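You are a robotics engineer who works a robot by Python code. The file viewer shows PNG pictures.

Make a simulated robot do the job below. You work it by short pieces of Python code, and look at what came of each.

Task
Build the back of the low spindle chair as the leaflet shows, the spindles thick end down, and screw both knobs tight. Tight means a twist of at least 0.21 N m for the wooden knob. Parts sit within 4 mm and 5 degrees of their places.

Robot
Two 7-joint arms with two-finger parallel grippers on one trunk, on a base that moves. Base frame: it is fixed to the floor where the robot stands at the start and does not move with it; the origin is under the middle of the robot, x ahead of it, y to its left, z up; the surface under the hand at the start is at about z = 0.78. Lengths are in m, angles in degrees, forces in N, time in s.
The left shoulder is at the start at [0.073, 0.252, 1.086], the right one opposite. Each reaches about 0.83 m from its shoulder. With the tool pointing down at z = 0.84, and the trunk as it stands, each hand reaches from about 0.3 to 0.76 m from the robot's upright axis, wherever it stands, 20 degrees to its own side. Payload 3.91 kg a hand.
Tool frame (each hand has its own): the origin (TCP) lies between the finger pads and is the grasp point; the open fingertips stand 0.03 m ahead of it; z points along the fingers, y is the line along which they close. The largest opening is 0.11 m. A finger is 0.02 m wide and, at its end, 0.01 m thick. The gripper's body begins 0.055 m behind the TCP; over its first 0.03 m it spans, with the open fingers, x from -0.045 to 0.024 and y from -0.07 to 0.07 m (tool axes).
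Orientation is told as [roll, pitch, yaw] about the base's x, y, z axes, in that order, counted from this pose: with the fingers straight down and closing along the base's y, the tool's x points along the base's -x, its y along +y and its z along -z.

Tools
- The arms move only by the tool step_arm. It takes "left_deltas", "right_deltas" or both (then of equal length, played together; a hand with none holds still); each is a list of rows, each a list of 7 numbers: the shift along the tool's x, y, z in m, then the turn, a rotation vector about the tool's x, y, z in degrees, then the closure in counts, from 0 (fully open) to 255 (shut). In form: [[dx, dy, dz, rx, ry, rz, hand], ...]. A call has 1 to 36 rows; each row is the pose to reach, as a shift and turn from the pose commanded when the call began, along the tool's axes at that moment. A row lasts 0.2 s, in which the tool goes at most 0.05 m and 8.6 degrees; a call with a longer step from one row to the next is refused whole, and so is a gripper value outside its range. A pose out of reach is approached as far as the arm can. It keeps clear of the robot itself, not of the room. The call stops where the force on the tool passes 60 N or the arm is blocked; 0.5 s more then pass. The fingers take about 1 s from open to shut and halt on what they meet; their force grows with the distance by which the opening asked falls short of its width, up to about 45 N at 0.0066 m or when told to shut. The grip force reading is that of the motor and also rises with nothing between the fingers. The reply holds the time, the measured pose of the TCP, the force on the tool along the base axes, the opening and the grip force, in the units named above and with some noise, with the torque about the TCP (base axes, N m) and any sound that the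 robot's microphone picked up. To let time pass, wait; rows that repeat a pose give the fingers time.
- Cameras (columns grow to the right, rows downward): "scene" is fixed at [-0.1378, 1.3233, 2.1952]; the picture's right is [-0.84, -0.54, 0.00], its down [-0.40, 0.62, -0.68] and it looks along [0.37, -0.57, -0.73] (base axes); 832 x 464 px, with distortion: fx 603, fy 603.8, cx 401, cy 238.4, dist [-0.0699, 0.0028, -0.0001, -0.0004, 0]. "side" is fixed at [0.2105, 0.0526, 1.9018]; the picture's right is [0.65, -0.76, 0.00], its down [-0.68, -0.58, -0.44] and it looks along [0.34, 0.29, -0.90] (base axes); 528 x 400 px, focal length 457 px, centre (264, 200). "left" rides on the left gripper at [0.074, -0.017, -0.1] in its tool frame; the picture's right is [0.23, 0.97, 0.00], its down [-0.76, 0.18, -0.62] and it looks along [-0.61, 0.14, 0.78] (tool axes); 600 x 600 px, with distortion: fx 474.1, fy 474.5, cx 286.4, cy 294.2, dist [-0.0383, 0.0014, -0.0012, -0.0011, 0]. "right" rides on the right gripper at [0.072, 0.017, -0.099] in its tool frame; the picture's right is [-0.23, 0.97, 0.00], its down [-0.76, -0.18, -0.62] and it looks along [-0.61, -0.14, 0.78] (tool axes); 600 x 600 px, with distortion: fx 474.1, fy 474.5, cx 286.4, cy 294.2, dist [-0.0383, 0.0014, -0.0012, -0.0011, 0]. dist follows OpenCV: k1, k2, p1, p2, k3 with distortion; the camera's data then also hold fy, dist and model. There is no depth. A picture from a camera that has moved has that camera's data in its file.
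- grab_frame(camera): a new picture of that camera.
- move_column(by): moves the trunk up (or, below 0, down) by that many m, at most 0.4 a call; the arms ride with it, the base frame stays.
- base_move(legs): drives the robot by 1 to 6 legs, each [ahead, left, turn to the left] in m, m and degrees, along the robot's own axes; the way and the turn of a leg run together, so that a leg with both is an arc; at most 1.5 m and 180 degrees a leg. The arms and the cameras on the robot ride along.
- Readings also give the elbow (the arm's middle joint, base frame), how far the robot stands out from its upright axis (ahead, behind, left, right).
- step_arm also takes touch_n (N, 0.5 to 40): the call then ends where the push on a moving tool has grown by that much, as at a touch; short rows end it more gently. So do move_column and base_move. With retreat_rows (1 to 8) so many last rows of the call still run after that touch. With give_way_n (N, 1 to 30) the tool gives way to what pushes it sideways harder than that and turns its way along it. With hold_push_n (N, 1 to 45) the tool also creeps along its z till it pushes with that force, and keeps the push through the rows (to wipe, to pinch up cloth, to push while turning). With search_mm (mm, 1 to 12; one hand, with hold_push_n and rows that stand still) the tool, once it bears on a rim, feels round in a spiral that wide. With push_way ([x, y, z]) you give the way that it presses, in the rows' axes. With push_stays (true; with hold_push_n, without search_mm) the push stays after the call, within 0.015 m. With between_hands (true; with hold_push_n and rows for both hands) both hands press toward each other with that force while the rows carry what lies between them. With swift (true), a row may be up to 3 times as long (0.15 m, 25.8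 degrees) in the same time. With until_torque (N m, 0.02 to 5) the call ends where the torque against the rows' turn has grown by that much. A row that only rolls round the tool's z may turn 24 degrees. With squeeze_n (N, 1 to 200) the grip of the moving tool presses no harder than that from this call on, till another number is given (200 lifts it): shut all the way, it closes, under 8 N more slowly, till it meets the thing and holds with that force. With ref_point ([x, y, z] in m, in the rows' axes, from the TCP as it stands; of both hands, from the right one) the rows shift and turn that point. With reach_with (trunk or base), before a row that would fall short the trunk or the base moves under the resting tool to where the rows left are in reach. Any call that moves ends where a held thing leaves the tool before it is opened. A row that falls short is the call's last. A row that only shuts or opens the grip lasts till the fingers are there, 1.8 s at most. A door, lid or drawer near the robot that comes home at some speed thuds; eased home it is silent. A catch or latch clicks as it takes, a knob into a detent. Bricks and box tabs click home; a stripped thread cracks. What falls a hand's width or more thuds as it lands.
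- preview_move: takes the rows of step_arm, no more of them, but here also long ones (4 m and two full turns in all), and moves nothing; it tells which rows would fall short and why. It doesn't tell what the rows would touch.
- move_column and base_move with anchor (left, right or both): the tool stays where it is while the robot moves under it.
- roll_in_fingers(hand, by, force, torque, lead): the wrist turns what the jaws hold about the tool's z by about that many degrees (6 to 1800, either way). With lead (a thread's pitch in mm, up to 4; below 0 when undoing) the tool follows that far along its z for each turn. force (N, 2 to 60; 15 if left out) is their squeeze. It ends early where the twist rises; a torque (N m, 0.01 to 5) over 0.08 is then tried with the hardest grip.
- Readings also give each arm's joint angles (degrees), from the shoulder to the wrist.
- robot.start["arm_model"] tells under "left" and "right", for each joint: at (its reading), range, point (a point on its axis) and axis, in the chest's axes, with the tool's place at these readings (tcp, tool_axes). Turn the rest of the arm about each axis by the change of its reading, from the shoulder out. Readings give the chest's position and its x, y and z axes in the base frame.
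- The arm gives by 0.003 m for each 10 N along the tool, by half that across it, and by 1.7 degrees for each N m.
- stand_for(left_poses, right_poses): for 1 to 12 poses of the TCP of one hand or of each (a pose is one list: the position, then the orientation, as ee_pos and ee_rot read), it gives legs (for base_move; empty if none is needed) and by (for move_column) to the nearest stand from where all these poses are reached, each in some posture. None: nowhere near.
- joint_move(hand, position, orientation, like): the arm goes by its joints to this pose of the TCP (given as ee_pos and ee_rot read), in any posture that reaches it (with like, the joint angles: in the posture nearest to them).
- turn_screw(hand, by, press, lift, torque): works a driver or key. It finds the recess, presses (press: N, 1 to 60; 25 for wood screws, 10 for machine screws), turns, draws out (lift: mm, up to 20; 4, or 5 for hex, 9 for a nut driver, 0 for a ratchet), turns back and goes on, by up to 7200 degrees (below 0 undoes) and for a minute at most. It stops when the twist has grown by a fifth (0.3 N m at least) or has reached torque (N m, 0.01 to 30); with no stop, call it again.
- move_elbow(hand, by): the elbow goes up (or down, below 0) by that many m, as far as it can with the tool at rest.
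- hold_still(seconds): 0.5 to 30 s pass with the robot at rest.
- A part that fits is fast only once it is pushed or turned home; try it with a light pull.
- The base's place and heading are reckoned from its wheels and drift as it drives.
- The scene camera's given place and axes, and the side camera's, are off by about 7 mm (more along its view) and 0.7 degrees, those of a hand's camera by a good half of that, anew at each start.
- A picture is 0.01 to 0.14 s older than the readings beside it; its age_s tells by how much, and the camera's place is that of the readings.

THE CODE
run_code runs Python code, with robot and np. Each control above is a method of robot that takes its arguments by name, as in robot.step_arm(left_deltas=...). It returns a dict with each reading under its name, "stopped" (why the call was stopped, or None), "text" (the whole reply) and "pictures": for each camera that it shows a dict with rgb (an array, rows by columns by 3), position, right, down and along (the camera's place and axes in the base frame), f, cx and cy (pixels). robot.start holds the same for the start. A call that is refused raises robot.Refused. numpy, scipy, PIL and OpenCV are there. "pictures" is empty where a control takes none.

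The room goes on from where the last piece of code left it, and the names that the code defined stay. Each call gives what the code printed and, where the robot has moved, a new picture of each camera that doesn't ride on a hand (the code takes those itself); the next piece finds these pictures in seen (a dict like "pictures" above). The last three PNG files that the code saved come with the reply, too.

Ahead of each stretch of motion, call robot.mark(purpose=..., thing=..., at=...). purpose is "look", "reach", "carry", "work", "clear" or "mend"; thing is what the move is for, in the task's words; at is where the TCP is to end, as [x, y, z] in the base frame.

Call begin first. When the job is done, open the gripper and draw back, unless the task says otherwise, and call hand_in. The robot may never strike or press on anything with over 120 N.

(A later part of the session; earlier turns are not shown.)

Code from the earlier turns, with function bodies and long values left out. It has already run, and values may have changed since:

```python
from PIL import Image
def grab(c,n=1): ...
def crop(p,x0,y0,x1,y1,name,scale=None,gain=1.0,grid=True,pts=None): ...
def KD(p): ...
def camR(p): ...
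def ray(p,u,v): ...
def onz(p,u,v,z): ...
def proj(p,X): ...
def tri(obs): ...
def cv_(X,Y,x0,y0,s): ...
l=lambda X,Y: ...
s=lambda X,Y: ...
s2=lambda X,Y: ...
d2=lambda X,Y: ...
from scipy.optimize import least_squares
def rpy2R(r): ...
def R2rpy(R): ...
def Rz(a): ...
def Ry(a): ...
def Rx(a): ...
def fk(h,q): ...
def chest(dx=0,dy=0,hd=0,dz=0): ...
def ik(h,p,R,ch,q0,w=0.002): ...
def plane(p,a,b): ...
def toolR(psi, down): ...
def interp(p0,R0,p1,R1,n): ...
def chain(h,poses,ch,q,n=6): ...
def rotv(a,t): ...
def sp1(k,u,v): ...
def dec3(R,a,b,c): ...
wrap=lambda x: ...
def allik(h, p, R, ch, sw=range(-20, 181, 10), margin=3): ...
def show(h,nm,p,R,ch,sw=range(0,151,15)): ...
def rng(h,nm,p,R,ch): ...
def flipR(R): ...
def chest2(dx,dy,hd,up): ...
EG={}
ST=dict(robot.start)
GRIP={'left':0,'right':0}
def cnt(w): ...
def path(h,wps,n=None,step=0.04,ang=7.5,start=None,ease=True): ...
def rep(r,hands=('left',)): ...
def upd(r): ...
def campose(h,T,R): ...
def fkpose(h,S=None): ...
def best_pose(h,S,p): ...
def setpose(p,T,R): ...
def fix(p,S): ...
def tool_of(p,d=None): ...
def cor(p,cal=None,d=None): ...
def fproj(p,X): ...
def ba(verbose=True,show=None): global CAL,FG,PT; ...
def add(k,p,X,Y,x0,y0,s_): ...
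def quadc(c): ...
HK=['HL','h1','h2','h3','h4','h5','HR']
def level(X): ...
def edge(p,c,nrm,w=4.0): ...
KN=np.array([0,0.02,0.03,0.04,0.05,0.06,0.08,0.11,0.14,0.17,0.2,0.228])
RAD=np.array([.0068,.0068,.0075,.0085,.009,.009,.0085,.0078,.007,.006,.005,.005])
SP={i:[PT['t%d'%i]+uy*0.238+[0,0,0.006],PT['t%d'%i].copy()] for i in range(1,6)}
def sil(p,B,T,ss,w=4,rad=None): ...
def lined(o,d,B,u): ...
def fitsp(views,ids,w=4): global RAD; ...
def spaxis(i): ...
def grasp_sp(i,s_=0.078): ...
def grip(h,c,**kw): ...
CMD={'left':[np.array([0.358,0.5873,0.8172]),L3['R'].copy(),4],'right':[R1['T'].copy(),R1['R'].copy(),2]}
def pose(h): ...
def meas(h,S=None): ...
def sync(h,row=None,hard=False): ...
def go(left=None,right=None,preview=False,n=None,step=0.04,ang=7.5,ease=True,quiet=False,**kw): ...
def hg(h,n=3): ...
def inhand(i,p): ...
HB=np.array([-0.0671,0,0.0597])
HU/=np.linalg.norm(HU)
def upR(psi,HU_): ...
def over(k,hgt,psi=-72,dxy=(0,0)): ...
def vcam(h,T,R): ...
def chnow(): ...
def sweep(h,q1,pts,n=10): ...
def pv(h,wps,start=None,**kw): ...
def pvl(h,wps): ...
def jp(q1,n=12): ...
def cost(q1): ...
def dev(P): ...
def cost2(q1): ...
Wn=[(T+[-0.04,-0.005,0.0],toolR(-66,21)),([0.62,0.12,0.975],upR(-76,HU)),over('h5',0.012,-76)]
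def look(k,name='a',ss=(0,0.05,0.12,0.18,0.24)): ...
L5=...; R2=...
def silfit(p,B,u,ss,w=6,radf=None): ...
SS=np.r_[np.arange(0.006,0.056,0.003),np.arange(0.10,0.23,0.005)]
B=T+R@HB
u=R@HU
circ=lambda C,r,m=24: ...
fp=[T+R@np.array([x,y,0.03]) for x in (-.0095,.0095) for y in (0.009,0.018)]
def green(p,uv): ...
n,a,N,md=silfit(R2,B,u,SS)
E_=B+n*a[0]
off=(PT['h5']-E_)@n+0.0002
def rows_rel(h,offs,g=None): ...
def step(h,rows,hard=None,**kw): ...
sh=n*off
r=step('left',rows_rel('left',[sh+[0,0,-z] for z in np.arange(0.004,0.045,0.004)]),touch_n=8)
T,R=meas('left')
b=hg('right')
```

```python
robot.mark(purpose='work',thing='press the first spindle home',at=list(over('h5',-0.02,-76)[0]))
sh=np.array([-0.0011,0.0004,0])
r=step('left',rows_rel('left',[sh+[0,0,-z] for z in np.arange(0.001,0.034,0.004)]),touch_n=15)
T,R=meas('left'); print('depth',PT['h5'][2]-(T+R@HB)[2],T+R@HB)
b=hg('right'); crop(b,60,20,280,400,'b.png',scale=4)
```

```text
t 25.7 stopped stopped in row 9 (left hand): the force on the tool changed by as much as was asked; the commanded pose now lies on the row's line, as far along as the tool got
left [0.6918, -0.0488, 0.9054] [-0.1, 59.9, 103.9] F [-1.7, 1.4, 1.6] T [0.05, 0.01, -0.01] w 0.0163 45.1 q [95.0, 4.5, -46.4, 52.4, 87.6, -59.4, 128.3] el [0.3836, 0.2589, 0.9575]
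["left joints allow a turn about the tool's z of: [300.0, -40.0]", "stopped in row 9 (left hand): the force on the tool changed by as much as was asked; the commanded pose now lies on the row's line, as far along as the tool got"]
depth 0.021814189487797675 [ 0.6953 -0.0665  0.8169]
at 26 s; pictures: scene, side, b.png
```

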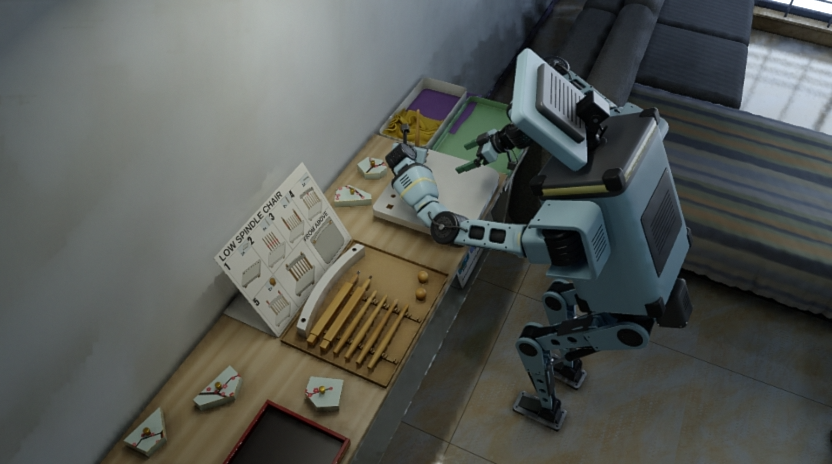

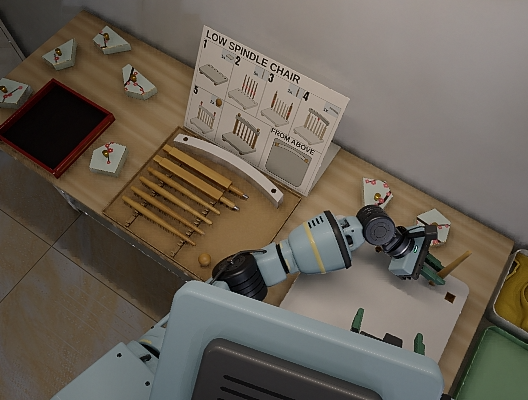

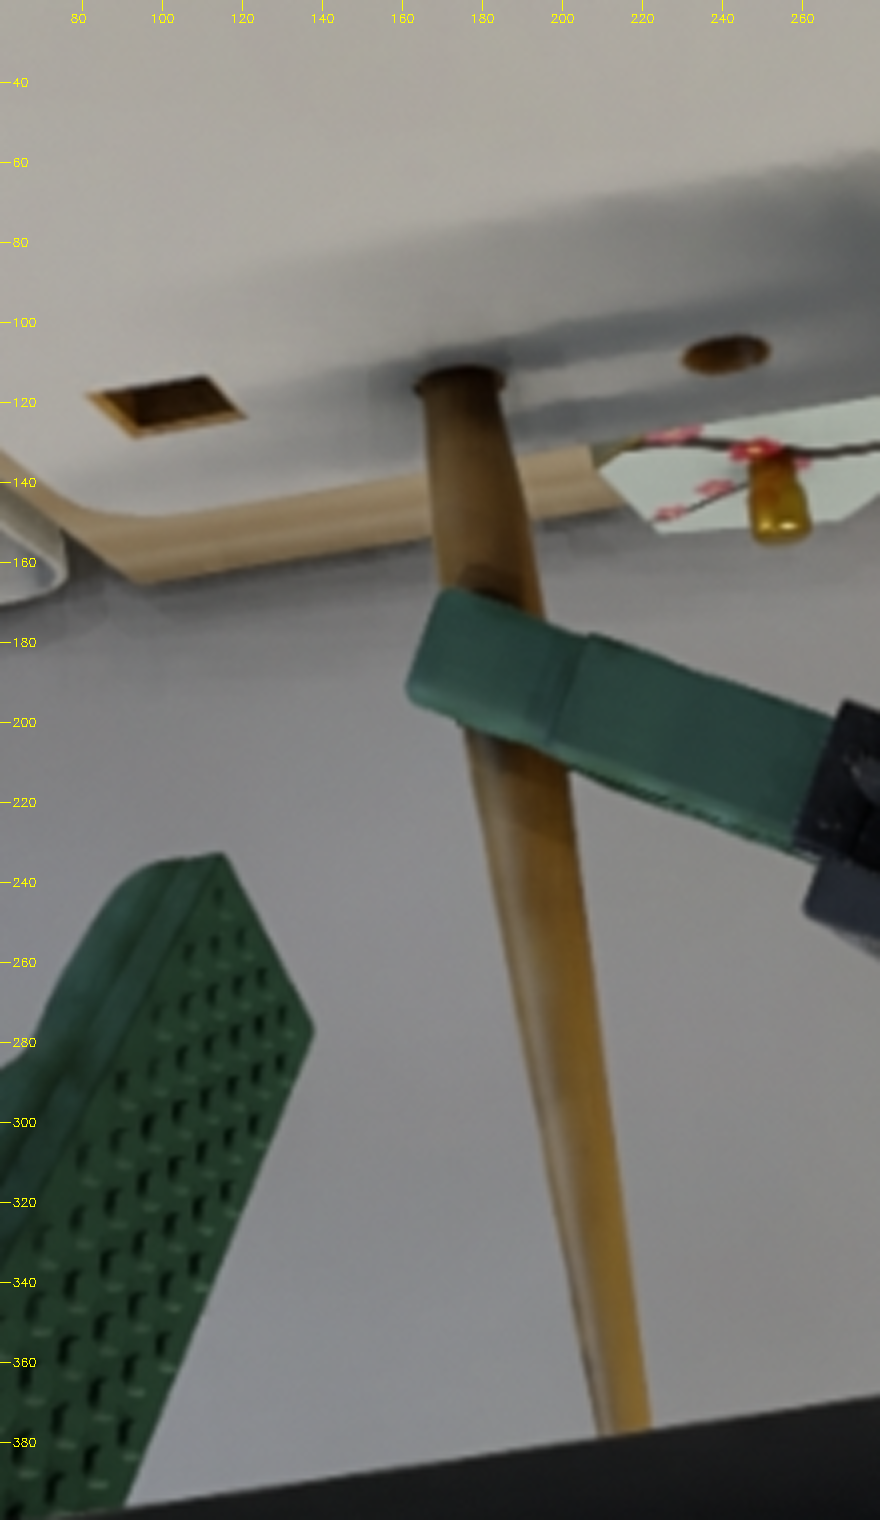

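```python
def press(h,f,n=5,**kw):
    T,R=pose(h); w=R.T@np.array([0,0,-1.])
    return step(h,[[0,0,0,0,0,0,GRIP[h]]]*n,hold_push_n=f,push_way=[float(x) for x in w],**kw)
r=press('left',25)
T,R=meas('left'); print('depth',PT['h5'][2]-(T+R@HB)[2],T+R@HB)
b2=hg('right'); a=crop(b,130,90,250,260,'b.png',scale=6); a2=crop(b2,130,90,250,260,'b.png',scale=6); Image.fromarray(np.hstack([a,a2])).save('b.png')
```

```text
t 26.9 stopped None
left [0.6907, -0.0487, 0.9036] [-0.9, 60.9, 103.3] F [-2.0, 4.2, 24.6] T [-0.02, 0.07, 0.0] w 0.0163 45.5 q [94.5, 4.4, -45.8, 52.1, 88.0, -58.9, 127.0] el [0.382, 0.2554, 0.9516]
["left joints allow a turn about the tool's z of: [290.0, -40.0]"]
depth 0.022802892530191965 [ 0.6961 -0.0671  0.8159]
at 27 s; pictures: scene, side, b.png
```

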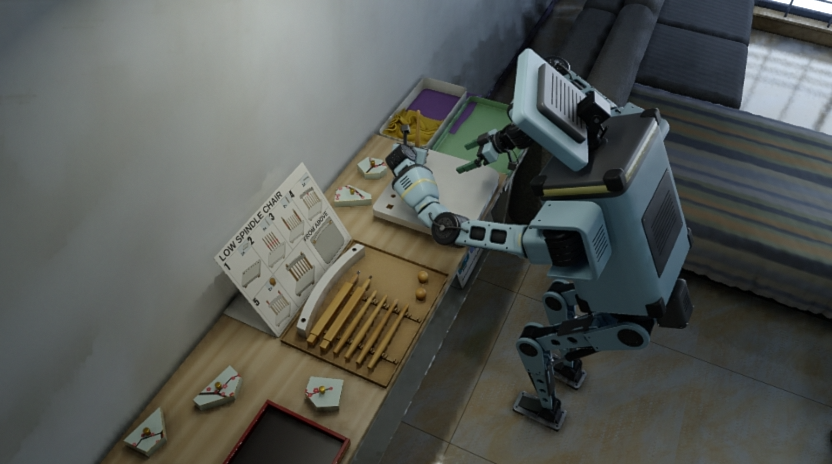

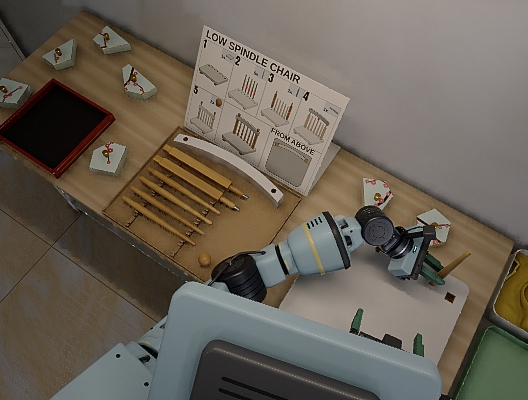

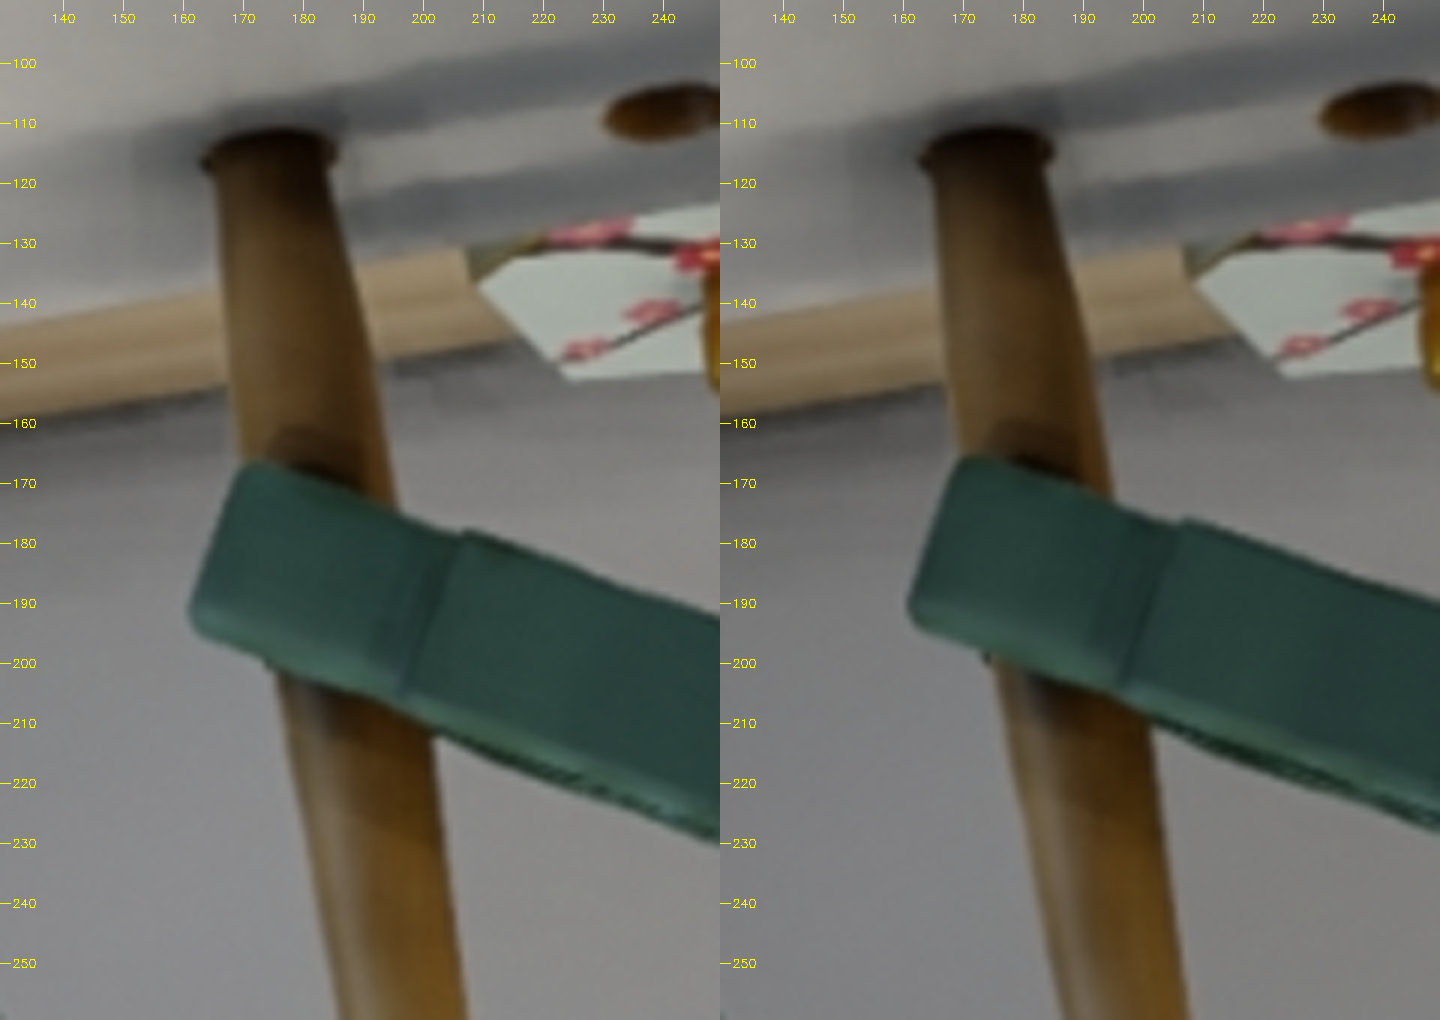

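```python
print(r['text'][-400:])
r=step('left',rows_rel('left',[[0,0,0.003],[0,0,0.003],[0,0,0.003]]),hard=True)
T,R=meas('left'); print('depth',PT['h5'][2]-(T+R@HB)[2],T+R@HB)
```

```text
1, -95.3, 130.4, 43.8, -83.1, 91.6]
right_elbow: [0.3771, -0.3819, 1.125]
left joints allow a turn about the tool's z of: [290.0, -40.0]
trunk travel left (down, up): [-0.348, 0.166]
robot x, y, heading: [-0.0024, 0.0017, 0.1]
stands out: [0.735, 0.308, 0.337, 0.443]
chest position: [0.0546, 0.0012, 1.0939]
chest axes: [[0.8594, -0.0002, -0.5114], [-0.0001, 1.0, -0.0005], [0.5114, 0.0005, 0.8594]]
t 27.6 stopped None
left [0.6908, -0.0489, 0.9037] [-0.6, 60.8, 103.2] F [-1.8, 2.0, 19.7] T [-0.07, 0.08, -0.02] w 0.0163 45.1 q [94.5, 4.5, -45.8, 52.3, 87.8, -59.0, 127.3] el [0.3824, 0.2543, 0.9549]
["left joints allow a turn about the tool's z of: [290.0, -40.0]"]
depth 0.022876800854059298 [ 0.6959 -0.067   0.8158]
at 28 s; pictures: scene, side
```

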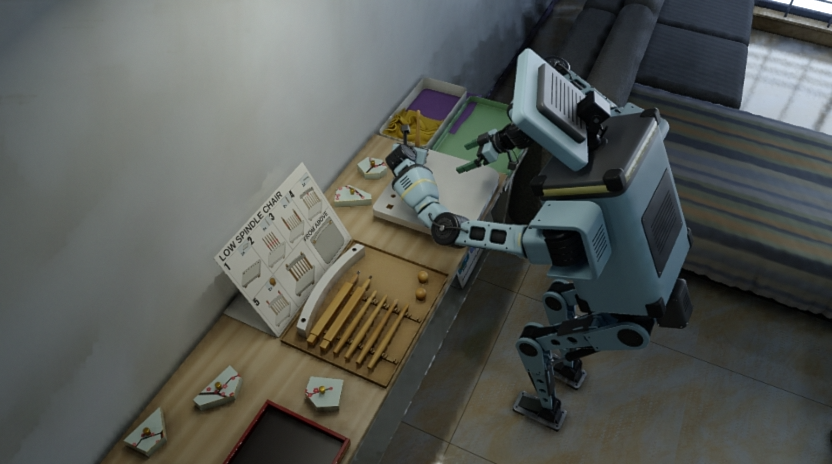

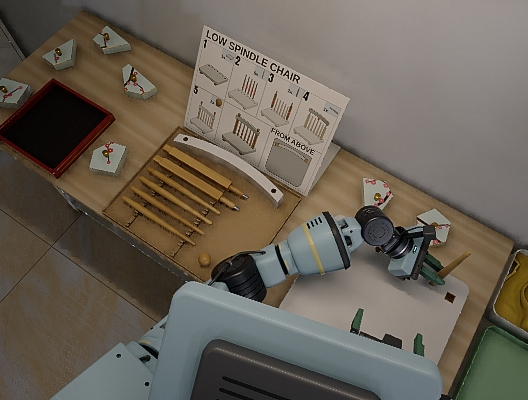

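```python
r=step('left',rows_rel('left',[[0,0,0.007],[0,0,0.0135],[0,0,0.0135],[0,0,0.0135]]),hard=True)
T,R=meas('left'); print('depth',PT['h5'][2]-(T+R@HB)[2],T+R@HB)
b3=hg('right'); a=crop(b,130,90,250,260,'b.png',scale=6); a2=crop(b3,130,90,250,260,'b.png',scale=6); Image.fromarray(np.hstack([a,a2])).save('b.png')
```

```text
t 28.5 stopped None
left [0.6899, -0.0498, 0.9042] [-0.2, 60.0, 103.8] F [-0.1, -0.4, -1.1] T [-0.04, -0.02, 0.01] w 0.0163 45.2 q [94.9, 4.5, -46.0, 52.7, 87.1, -59.6, 128.5] el [0.3826, 0.2594, 0.9572]
["left joints allow a turn about the tool's z of: [300.0, -40.0]"]
depth 0.022245336728869747 [ 0.6949 -0.0672  0.8165]
at 29 s; pictures: scene, side, b.png
```

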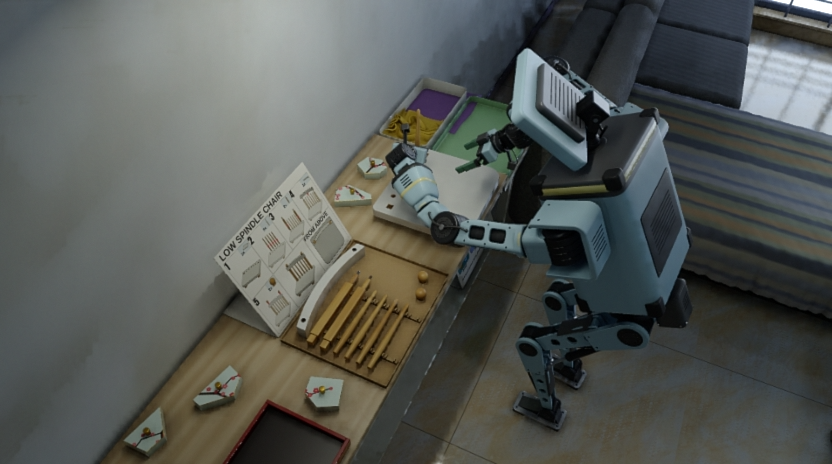

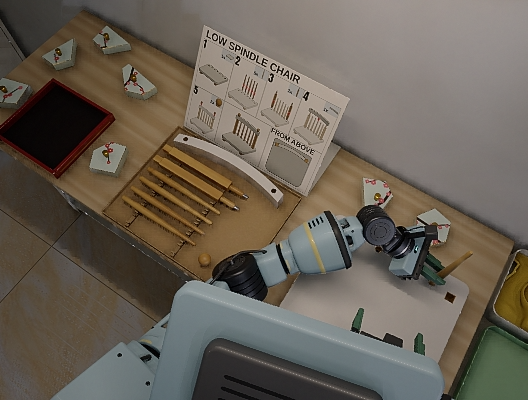

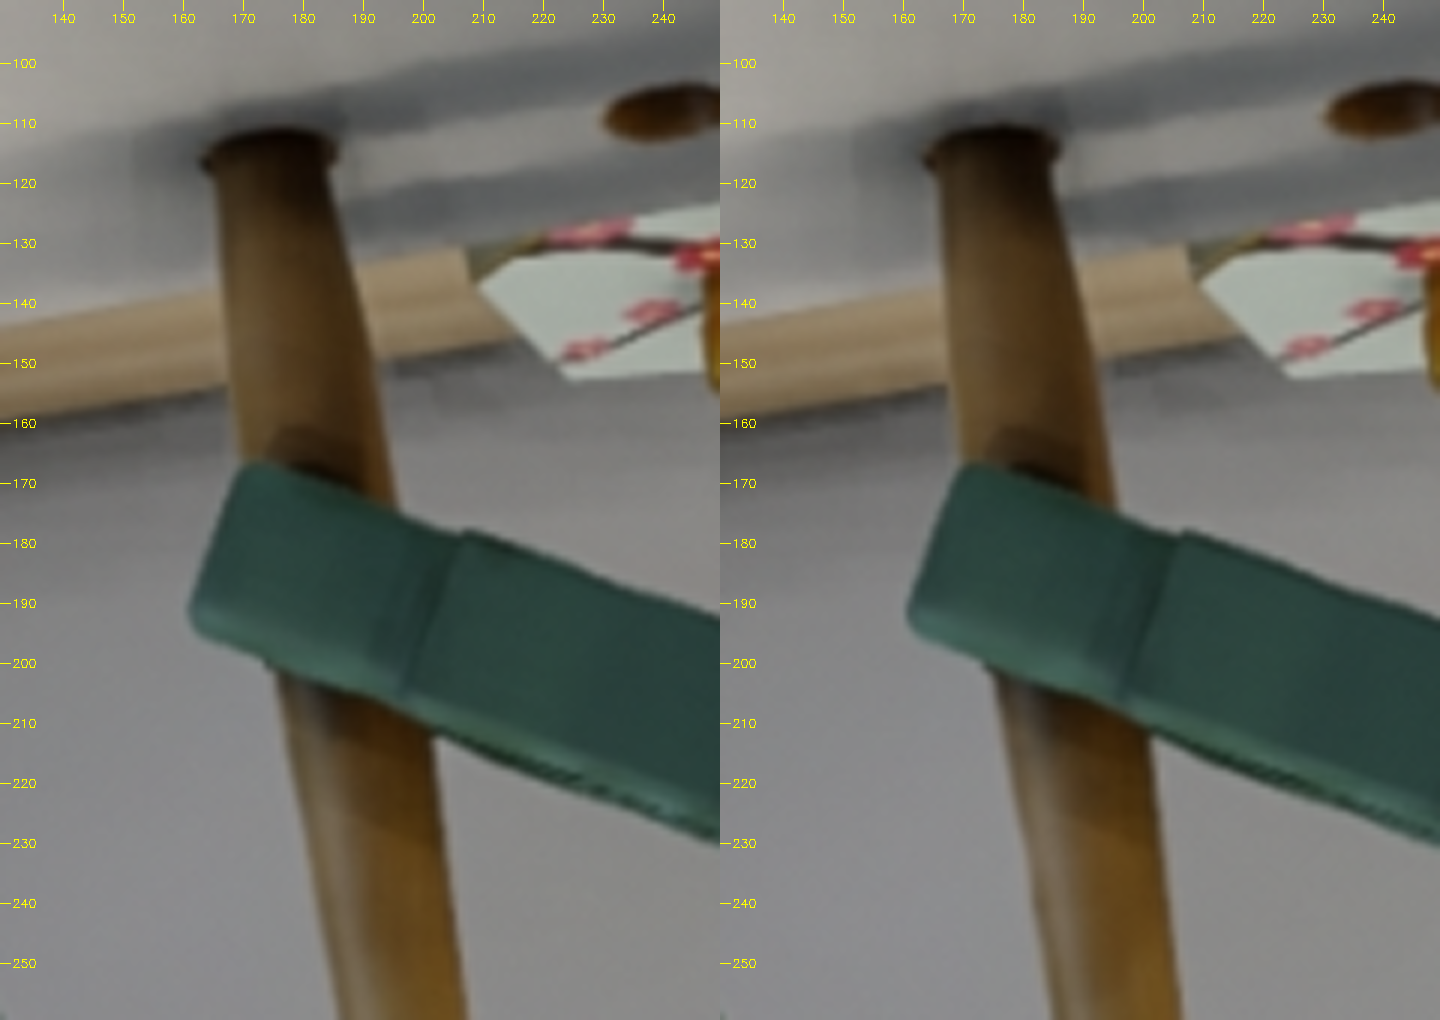

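```python
r=step('left',rows_rel('left',[[0,0,0.003],[0,0,0.003],[0,0,0.003]]),hard=True)
T,R=meas('left'); print('depth',PT['h5'][2]-(T+R@HB)[2],T+R@HB)
b3=hg('right'); a=crop(b,130,90,250,260,'b.png',scale=6); a2=crop(b3,130,90,250,260,'b.png',scale=6); Image.fromarray(np.hstack([a,a2])).save('b.png')
```

```text
t 29.2 stopped None
left [0.6914, -0.049, 0.9081] [-0.1, 60.0, 103.8] F [-0.4, 0.7, -0.1] T [0.0, 0.04, 0.03] w 0.0163 45.2 q [95.2, 4.5, -46.0, 52.8, 87.1, -59.8, 128.9] el [0.3845, 0.2554, 0.9577]
["left joints allow a turn about the tool's z of: [300.0, -40.0]"]
depth 0.018450986539379155 [ 0.6958 -0.0667  0.8202]
at 29 s; pictures: scene, side, b.png
```

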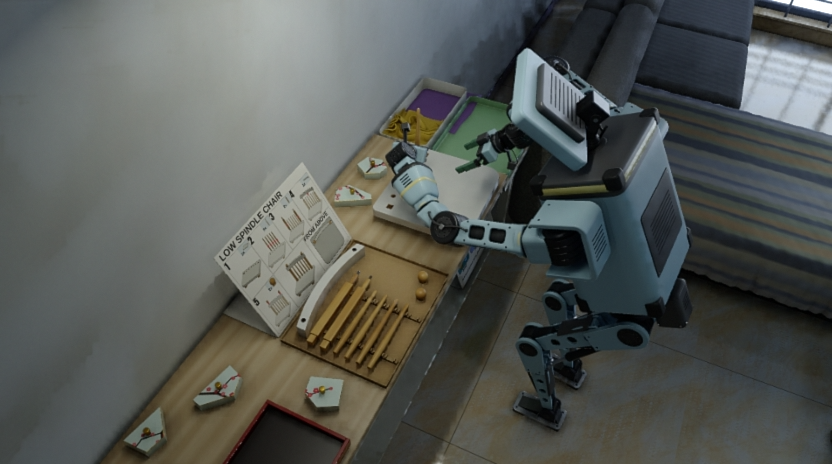

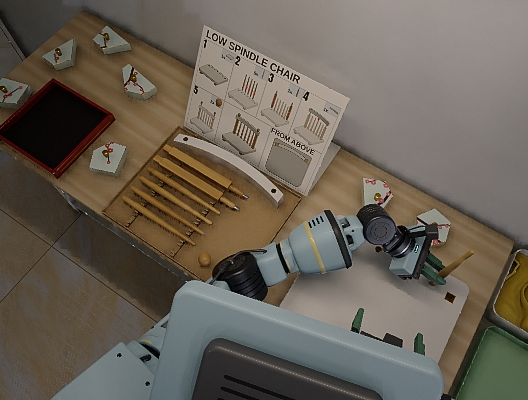

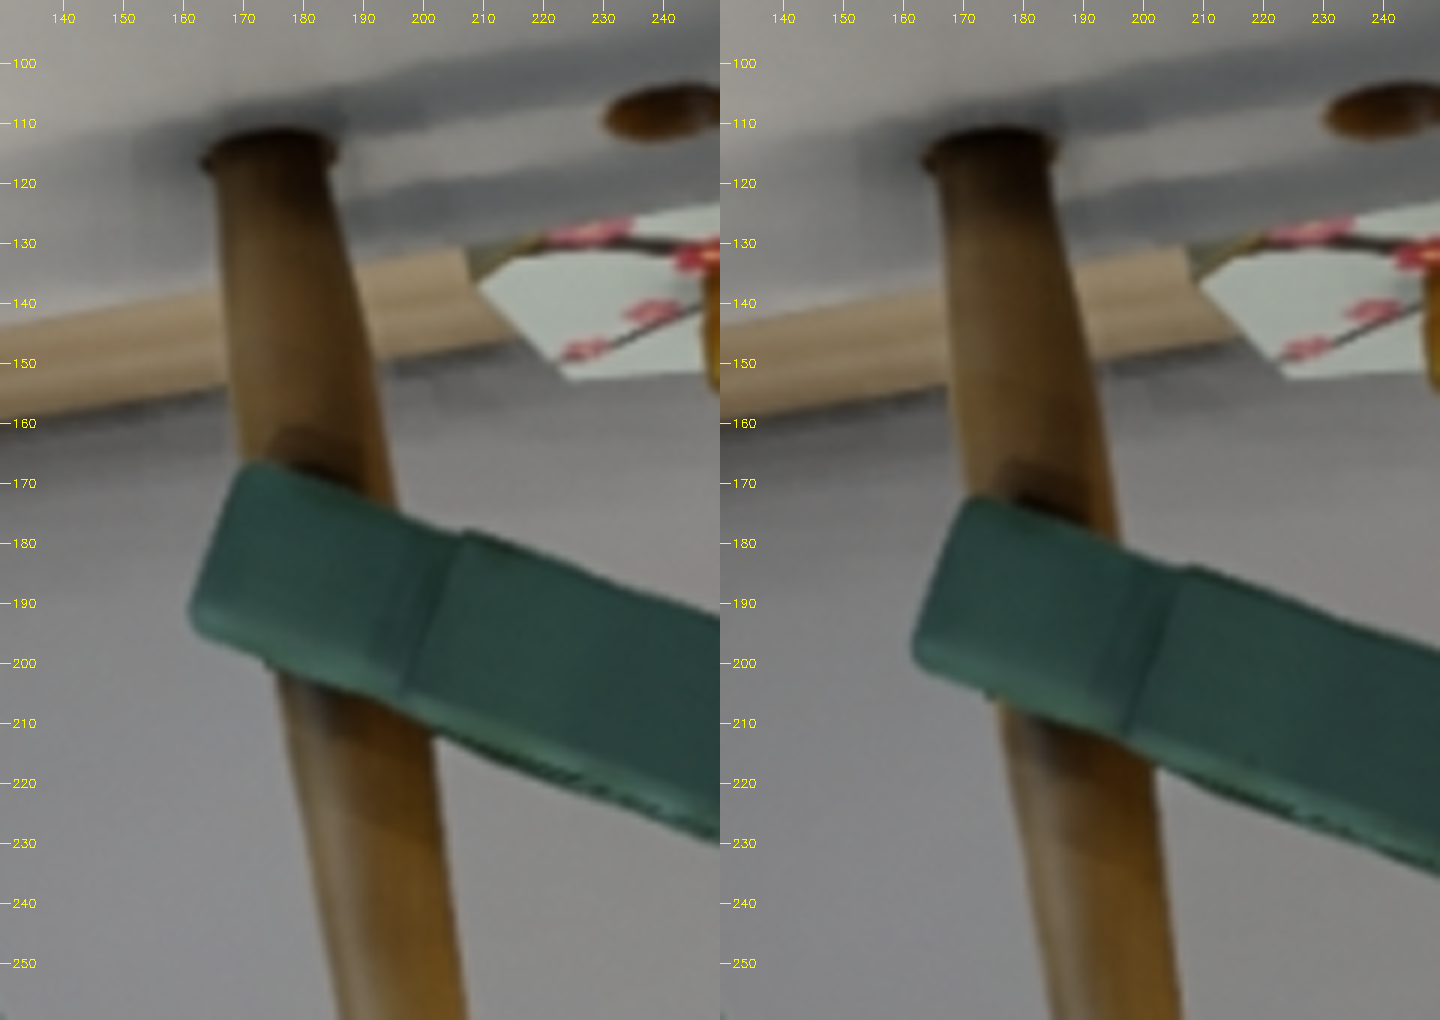

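```python
Tz=pose('left')
r=press('left',42,n=7)
T,R=meas('left'); print('depth',PT['h5'][2]-(T+R@HB)[2],T+R@HB)
b3=hg('right'); a=crop(b,130,90,250,260,'b.png',scale=6); a2=crop(b3,130,90,250,260,'b.png',scale=6); Image.fromarray(np.hstack([a,a2])).save('b.png')
```

```text
t 30.8 stopped None
left [0.6892, -0.0482, 0.9021] [-1.5, 62.5, 102.5] F [-2.0, 2.5, 40.7] T [-0.57, 0.0, -0.06] w 0.0163 44.7 q [93.5, 4.1, -44.3, 51.8, 88.3, -58.4, 125.1] el [0.3774, 0.2534, 0.952]
["left joints allow a turn about the tool's z of: [290.0, -40.0]"]
depth 0.023544997149554048 [ 0.6959 -0.0693  0.8152]
at 31 s; pictures: scene, side, b.png
```

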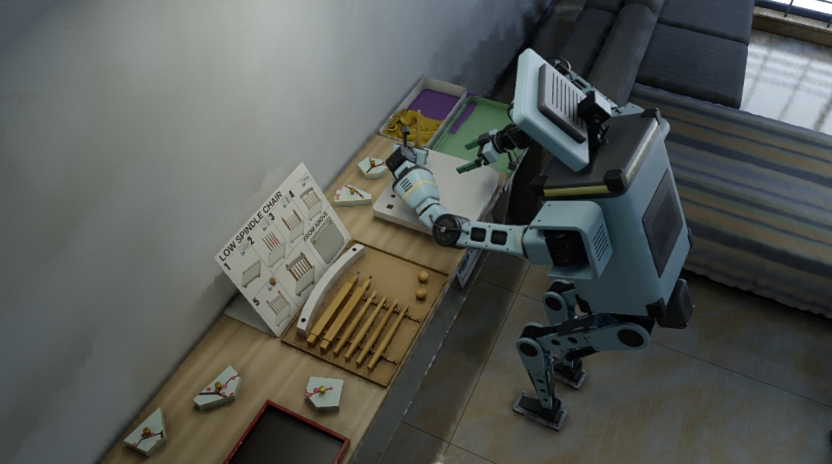

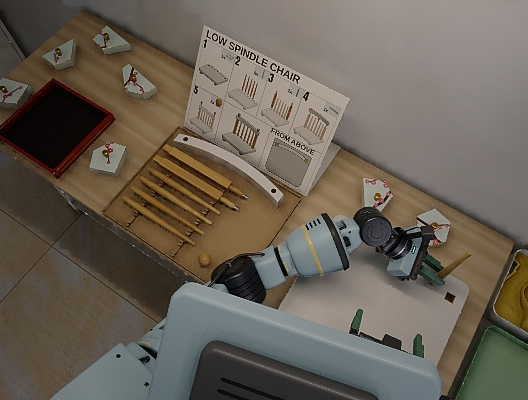

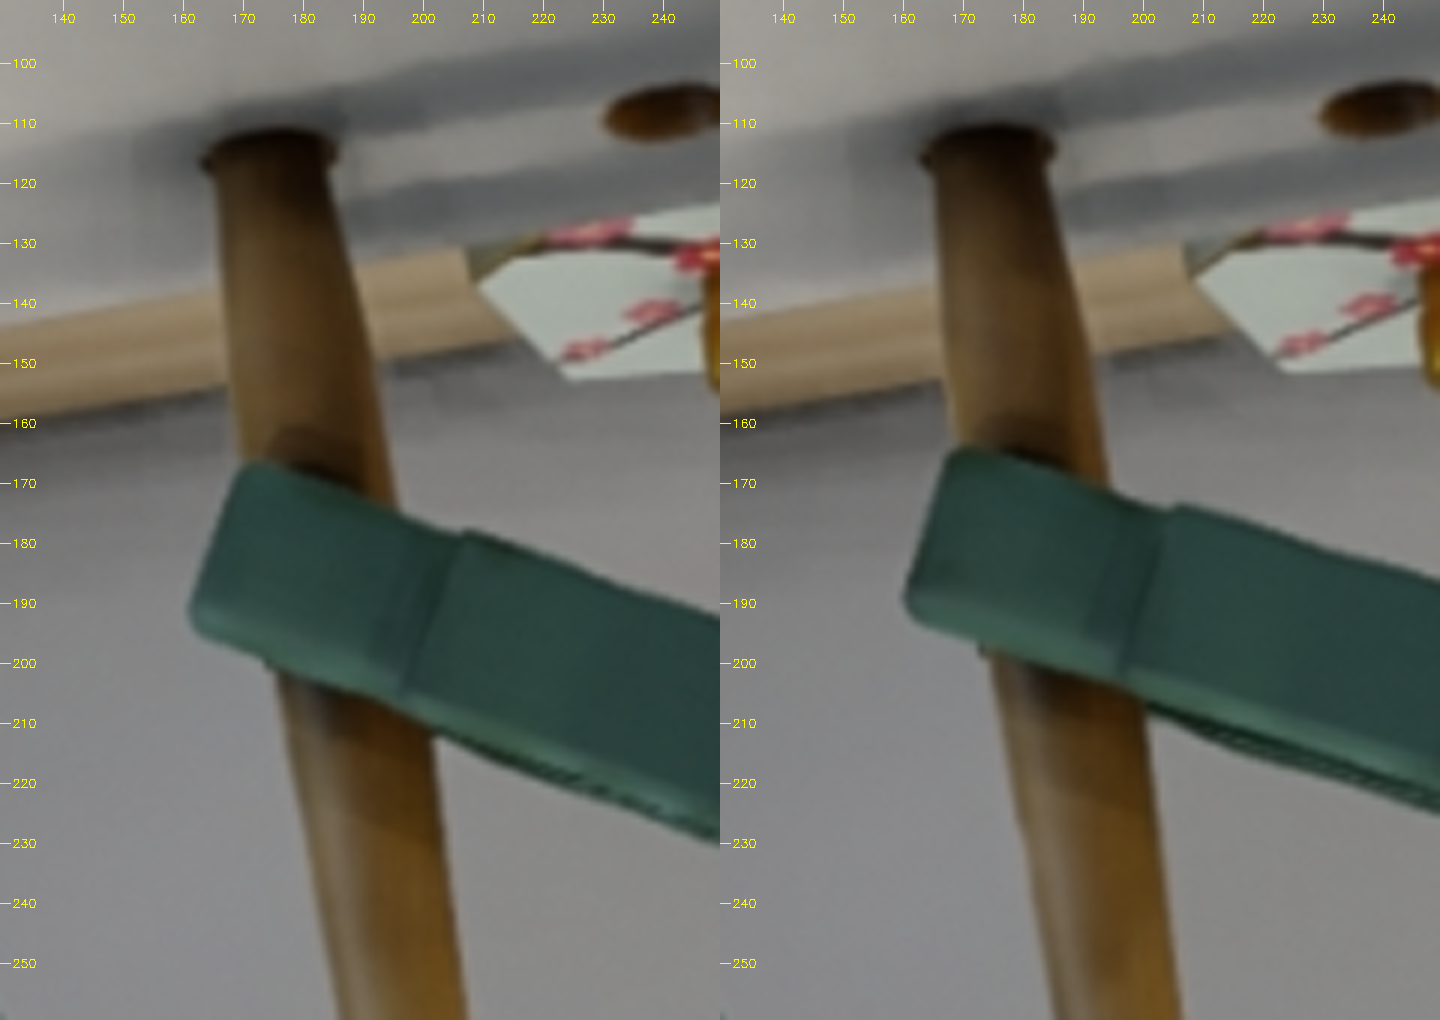

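```python
CMD['left'][1]=Tz[1]
r=step('left',rows_rel('left',[[0,0,0.012],[0,0,0.0235],[0,0,0.0235]]),hard=True)
T,R=meas('left'); print('depth',PT['h5'][2]-(T+R@HB)[2],T+R@HB)
robot.mark(purpose='clear',thing='first spindle',at=list(T-R[:,2]*0.05))
if abs(r['left_wrist_force'][2])<7:
    grip('left',cnt(0.03)); sync('left',None,hard=True)
    b=hg('right'); n,a,N,md=silfit(b,PT['h5']-[0,0,0.022],np.array([0,0,1.]),np.r_[np.arange(0.03,0.056,0.003),np.arange(0.10,0.235,0.005)],w=10); print(n,a[0]*1000,np.degrees(a[1]),N,md)
    crop(b,60,20,280,400,'b.png',scale=4,pts=fproj(cor(b),np.array([PT['h5']+[0,0,z] for z in (0,0.1,0.15,0.2,0.218)])))
```

```text
t 31.5 stopped None
left [0.6902, -0.0492, 0.9033] [-0.7, 61.1, 103.5] F [1.8, -2.7, 4.1] T [-0.47, -0.13, 0.02] w 0.0162 45.0 q [94.0, 4.2, -44.8, 52.7, 87.0, -59.2, 127.4] el [0.3797, 0.2552, 0.9515]
["left joints allow a turn about the tool's z of: [300.0, -40.0]"]
depth 0.023158697607964185 [ 0.6959 -0.0681  0.8155]
t 32.6 stopped None
left [0.6905, -0.0487, 0.9032] [-0.6, 61.4, 103.5] F [0.0, 0.2, 0.8] T [-0.01, 0.02, 0.04] w 0.0303 0.0 q [93.9, 4.1, -44.6, 52.7, 87.0, -59.1, 127.2] el [0.3823, 0.2571, 0.9495]
["left joints allow a turn about the tool's z of: [300.0, -40.0]"]
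[ 0.0321  0.9995 -0.    ] 0.4139408865732387 -0.00687628525964358 31 0.007981300691701818
at 33 s; pictures: scene, side, b.png
```

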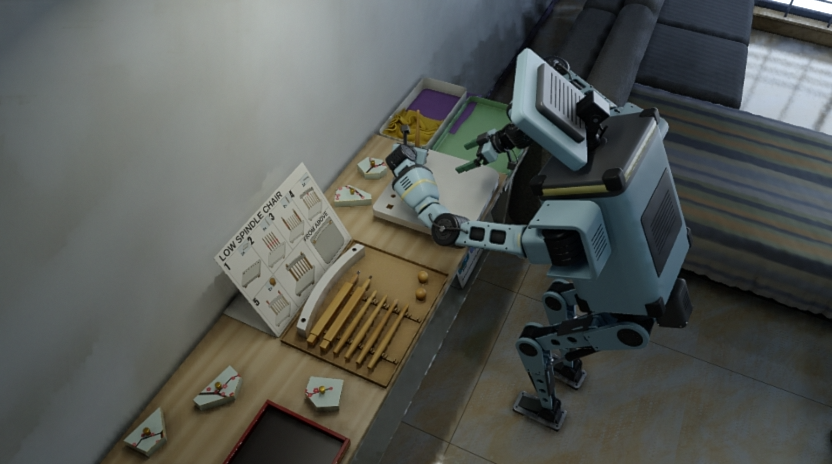

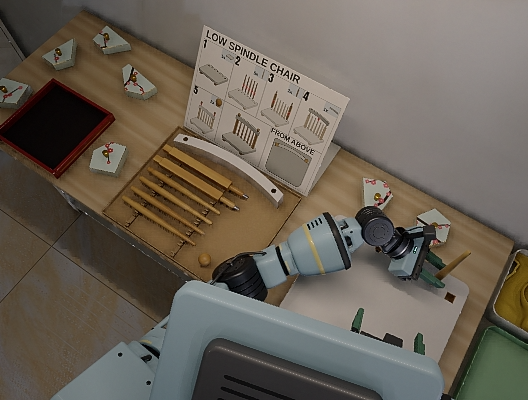

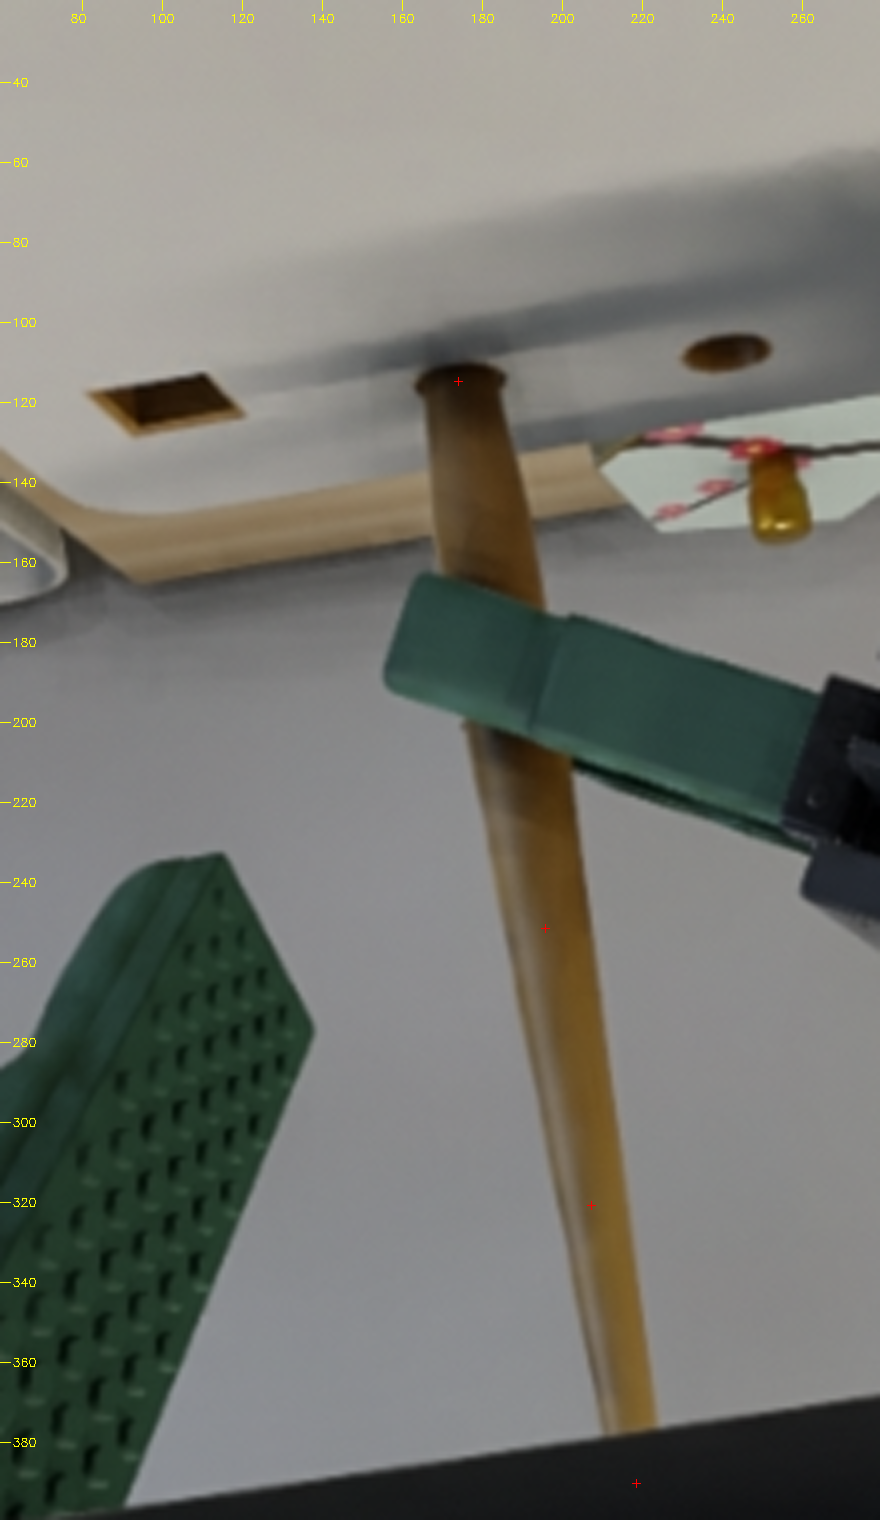

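```python
def back_path(Tg,Rg,w=0.0238,back=0.04):
    T,R=pose('left')
    W=[(T-R[:,2]*0.05,R)]
    if T[1]<0.12: W.append(([0.60,0.25,0.97],toolR(-78,45)))
    W+=[([0.5*Tg[0]+0.28,0.44,0.94],toolR(-82,90),cnt(w)),(Tg-Rg[:,2]*back,Rg,cnt(w))]
    return W
def carry_path(Tg,Rg,k,hgt=0.012,psi=-76):
    Th,Rh=over(k,hgt,psi)
    W=[(Tg+[0,0,0.04],Rg),([0.5*Tg[0]+0.29,0.47,0.95],toolR(-80,80))]
    W+=[(Th+[-0.035,0.12,0.035],Rh),(Th,Rh)]
    return W
Tg,Rg=grasp_sp(2)
Wb=back_path(Tg,Rg); Wc=carry_path(Tg,Rg,'h4')
print(pvl('left',[w[:2] for w in Wb]+[(Tg,Rg)]+Wc))
print(pv('left',Wb))
show('left','pick2',Tg,Rg,chnow(),range(60,151,10))
```

```text
every row is in reach
(21, 'every row is in reach')
pick2
     70 [  31   66    1  109   37 -109  106] [0.1  0.56 0.95]
     70 [  31   66    1  109 -143  109  -74] [0.1  0.56 0.95]
     80 [  32   73   -7  109   44 -104  113] [0.11 0.57 0.99]
     80 [  32   73   -7  109 -136  104  -67] [0.11 0.57 0.99]
     90 [ 41  81 -21 109  51 -98 119] [0.11 0.58 1.03]
     90 [  41   81  -21  109 -129   98  -61] [0.11 0.58 1.03]
     100 [102  86 -88 109  56 -91 124] [0.12 0.58 1.07]
     100 [ 102   86  -88  109 -124   91  -56] [0.12 0.58 1.07]
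     110 [-14  99  22 109  62 -84 128] [0.14 0.58 1.11]
     110 [ -14   99   22  109 -118   84  -52] [0.14 0.58 1.11]
     120 [ -5 106   7 109  66 -76 132] [0.16 0.57 1.14]
     120 [  -5  106    7  109 -114   76  -48] [0.16 0.57 1.14]
     130 [ -4 114  -1 109  71 -68 135] [0.18 0.56 1.18]
     130 [  -4  114   -1  109 -109   68  -45] [0.18 0.56 1.18]
     140 [ -5 122  -6 109  75 -60 138] [0.2  0.54 1.21]
     140 [  -5  122   -6  109 -105   60  -42] [0.2  0.54 1.21]
     150 [ -7 130 -11 109  79 -52 140] [0.23 0.51 1.23]
     150 [  -7  130  -11  109 -101   52  -40] [0.23 0.51 1.23]
at 33 s; pictures: scene, side
```

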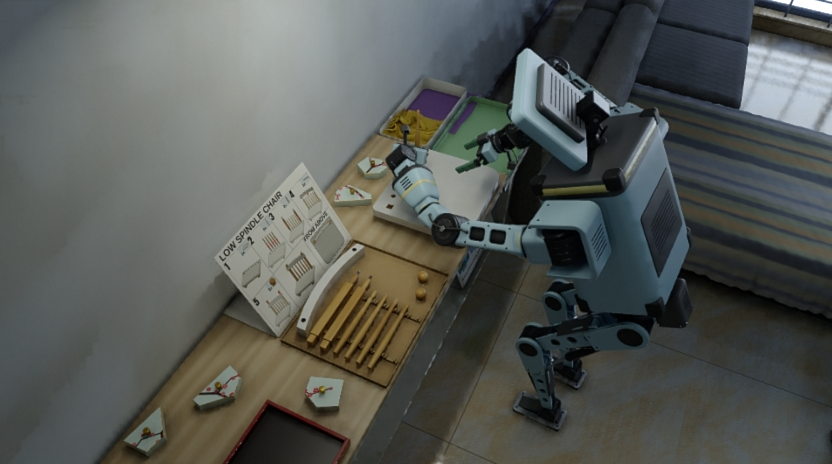

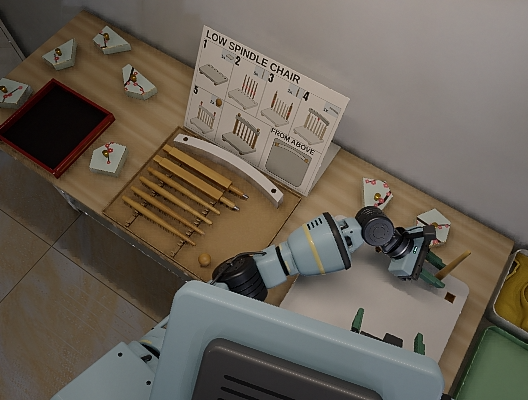

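```python
def go2(wps,h='left',settle=1,**kw):
    pk={k:kw.pop(k) for k in ('n','step','ang') if k in kw}
    rows=path(h,wps,**pk); rows+= [rows[-1]]*settle
    t=robot.preview_move(**{h+'_deltas':rows})['text']
    if 'every row' not in t: print('NOT RUN',t); return None
    return step(h,rows,**kw)
def check_sp(i,p):
    B,u=spaxis(i); q=cor(p)
    n,a,N,md=silfit(p,B,u,np.arange(0.035,0.14,0.004),w=6)
    print('spindle',i,'n',n.round(2),'off at grip mm',round(1000*(a[0]+a[1]*0.078),2),'slope',round(np.degrees(a[1]),2),N,round(md,2)); return n*(a[0]+a[1]*0.078)
robot.mark(purpose='reach',thing='second spindle',at=list(Tg))
r=go2(Wb)
L6=hg('left'); o=check_sp(2,L6); check_sp(3,L6); check_sp(4,L6)
crop(L6,0,0,600,420,'a.png',scale=3,gain=1.2,pts=list(fproj(cor(L6),np.array([v for k,v in PT.items() if k[0]=='B' or k=='rhL']+[spaxis(i)[0] for i in SP]))))
```

```text
t 37.1 stopped None
left [0.3958, 0.5729, 0.8661] [0.5, -32.8, 96.5] F [0.2, 0.3, -0.5] T [-0.02, -0.02, 0.02] w 0.0246 0.1 q [82.2, 85.4, -60.2, 112.6, 56.8, -101.7, 122.3] el [0.125, 0.5793, 1.0651]
["left joints allow a turn about the tool's z of: [290.0, -50.0]"]
  !! off the aim by [ 0.2  2.3 14. ] [1.39 0.59 0.08]
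spindle 2 n [ 0.98  0.12 -0.16] off at grip mm -0.61 slope 0.18 22 0.06
spindle 3 n [0.98 0.11 0.14] off at grip mm -0.21 slope 0.02 18 0.04
spindle 4 n [0.91 0.1  0.4 ] off at grip mm 0.15 slope 0.04 13 0.04
at 37 s; pictures: scene, side, a.png
```

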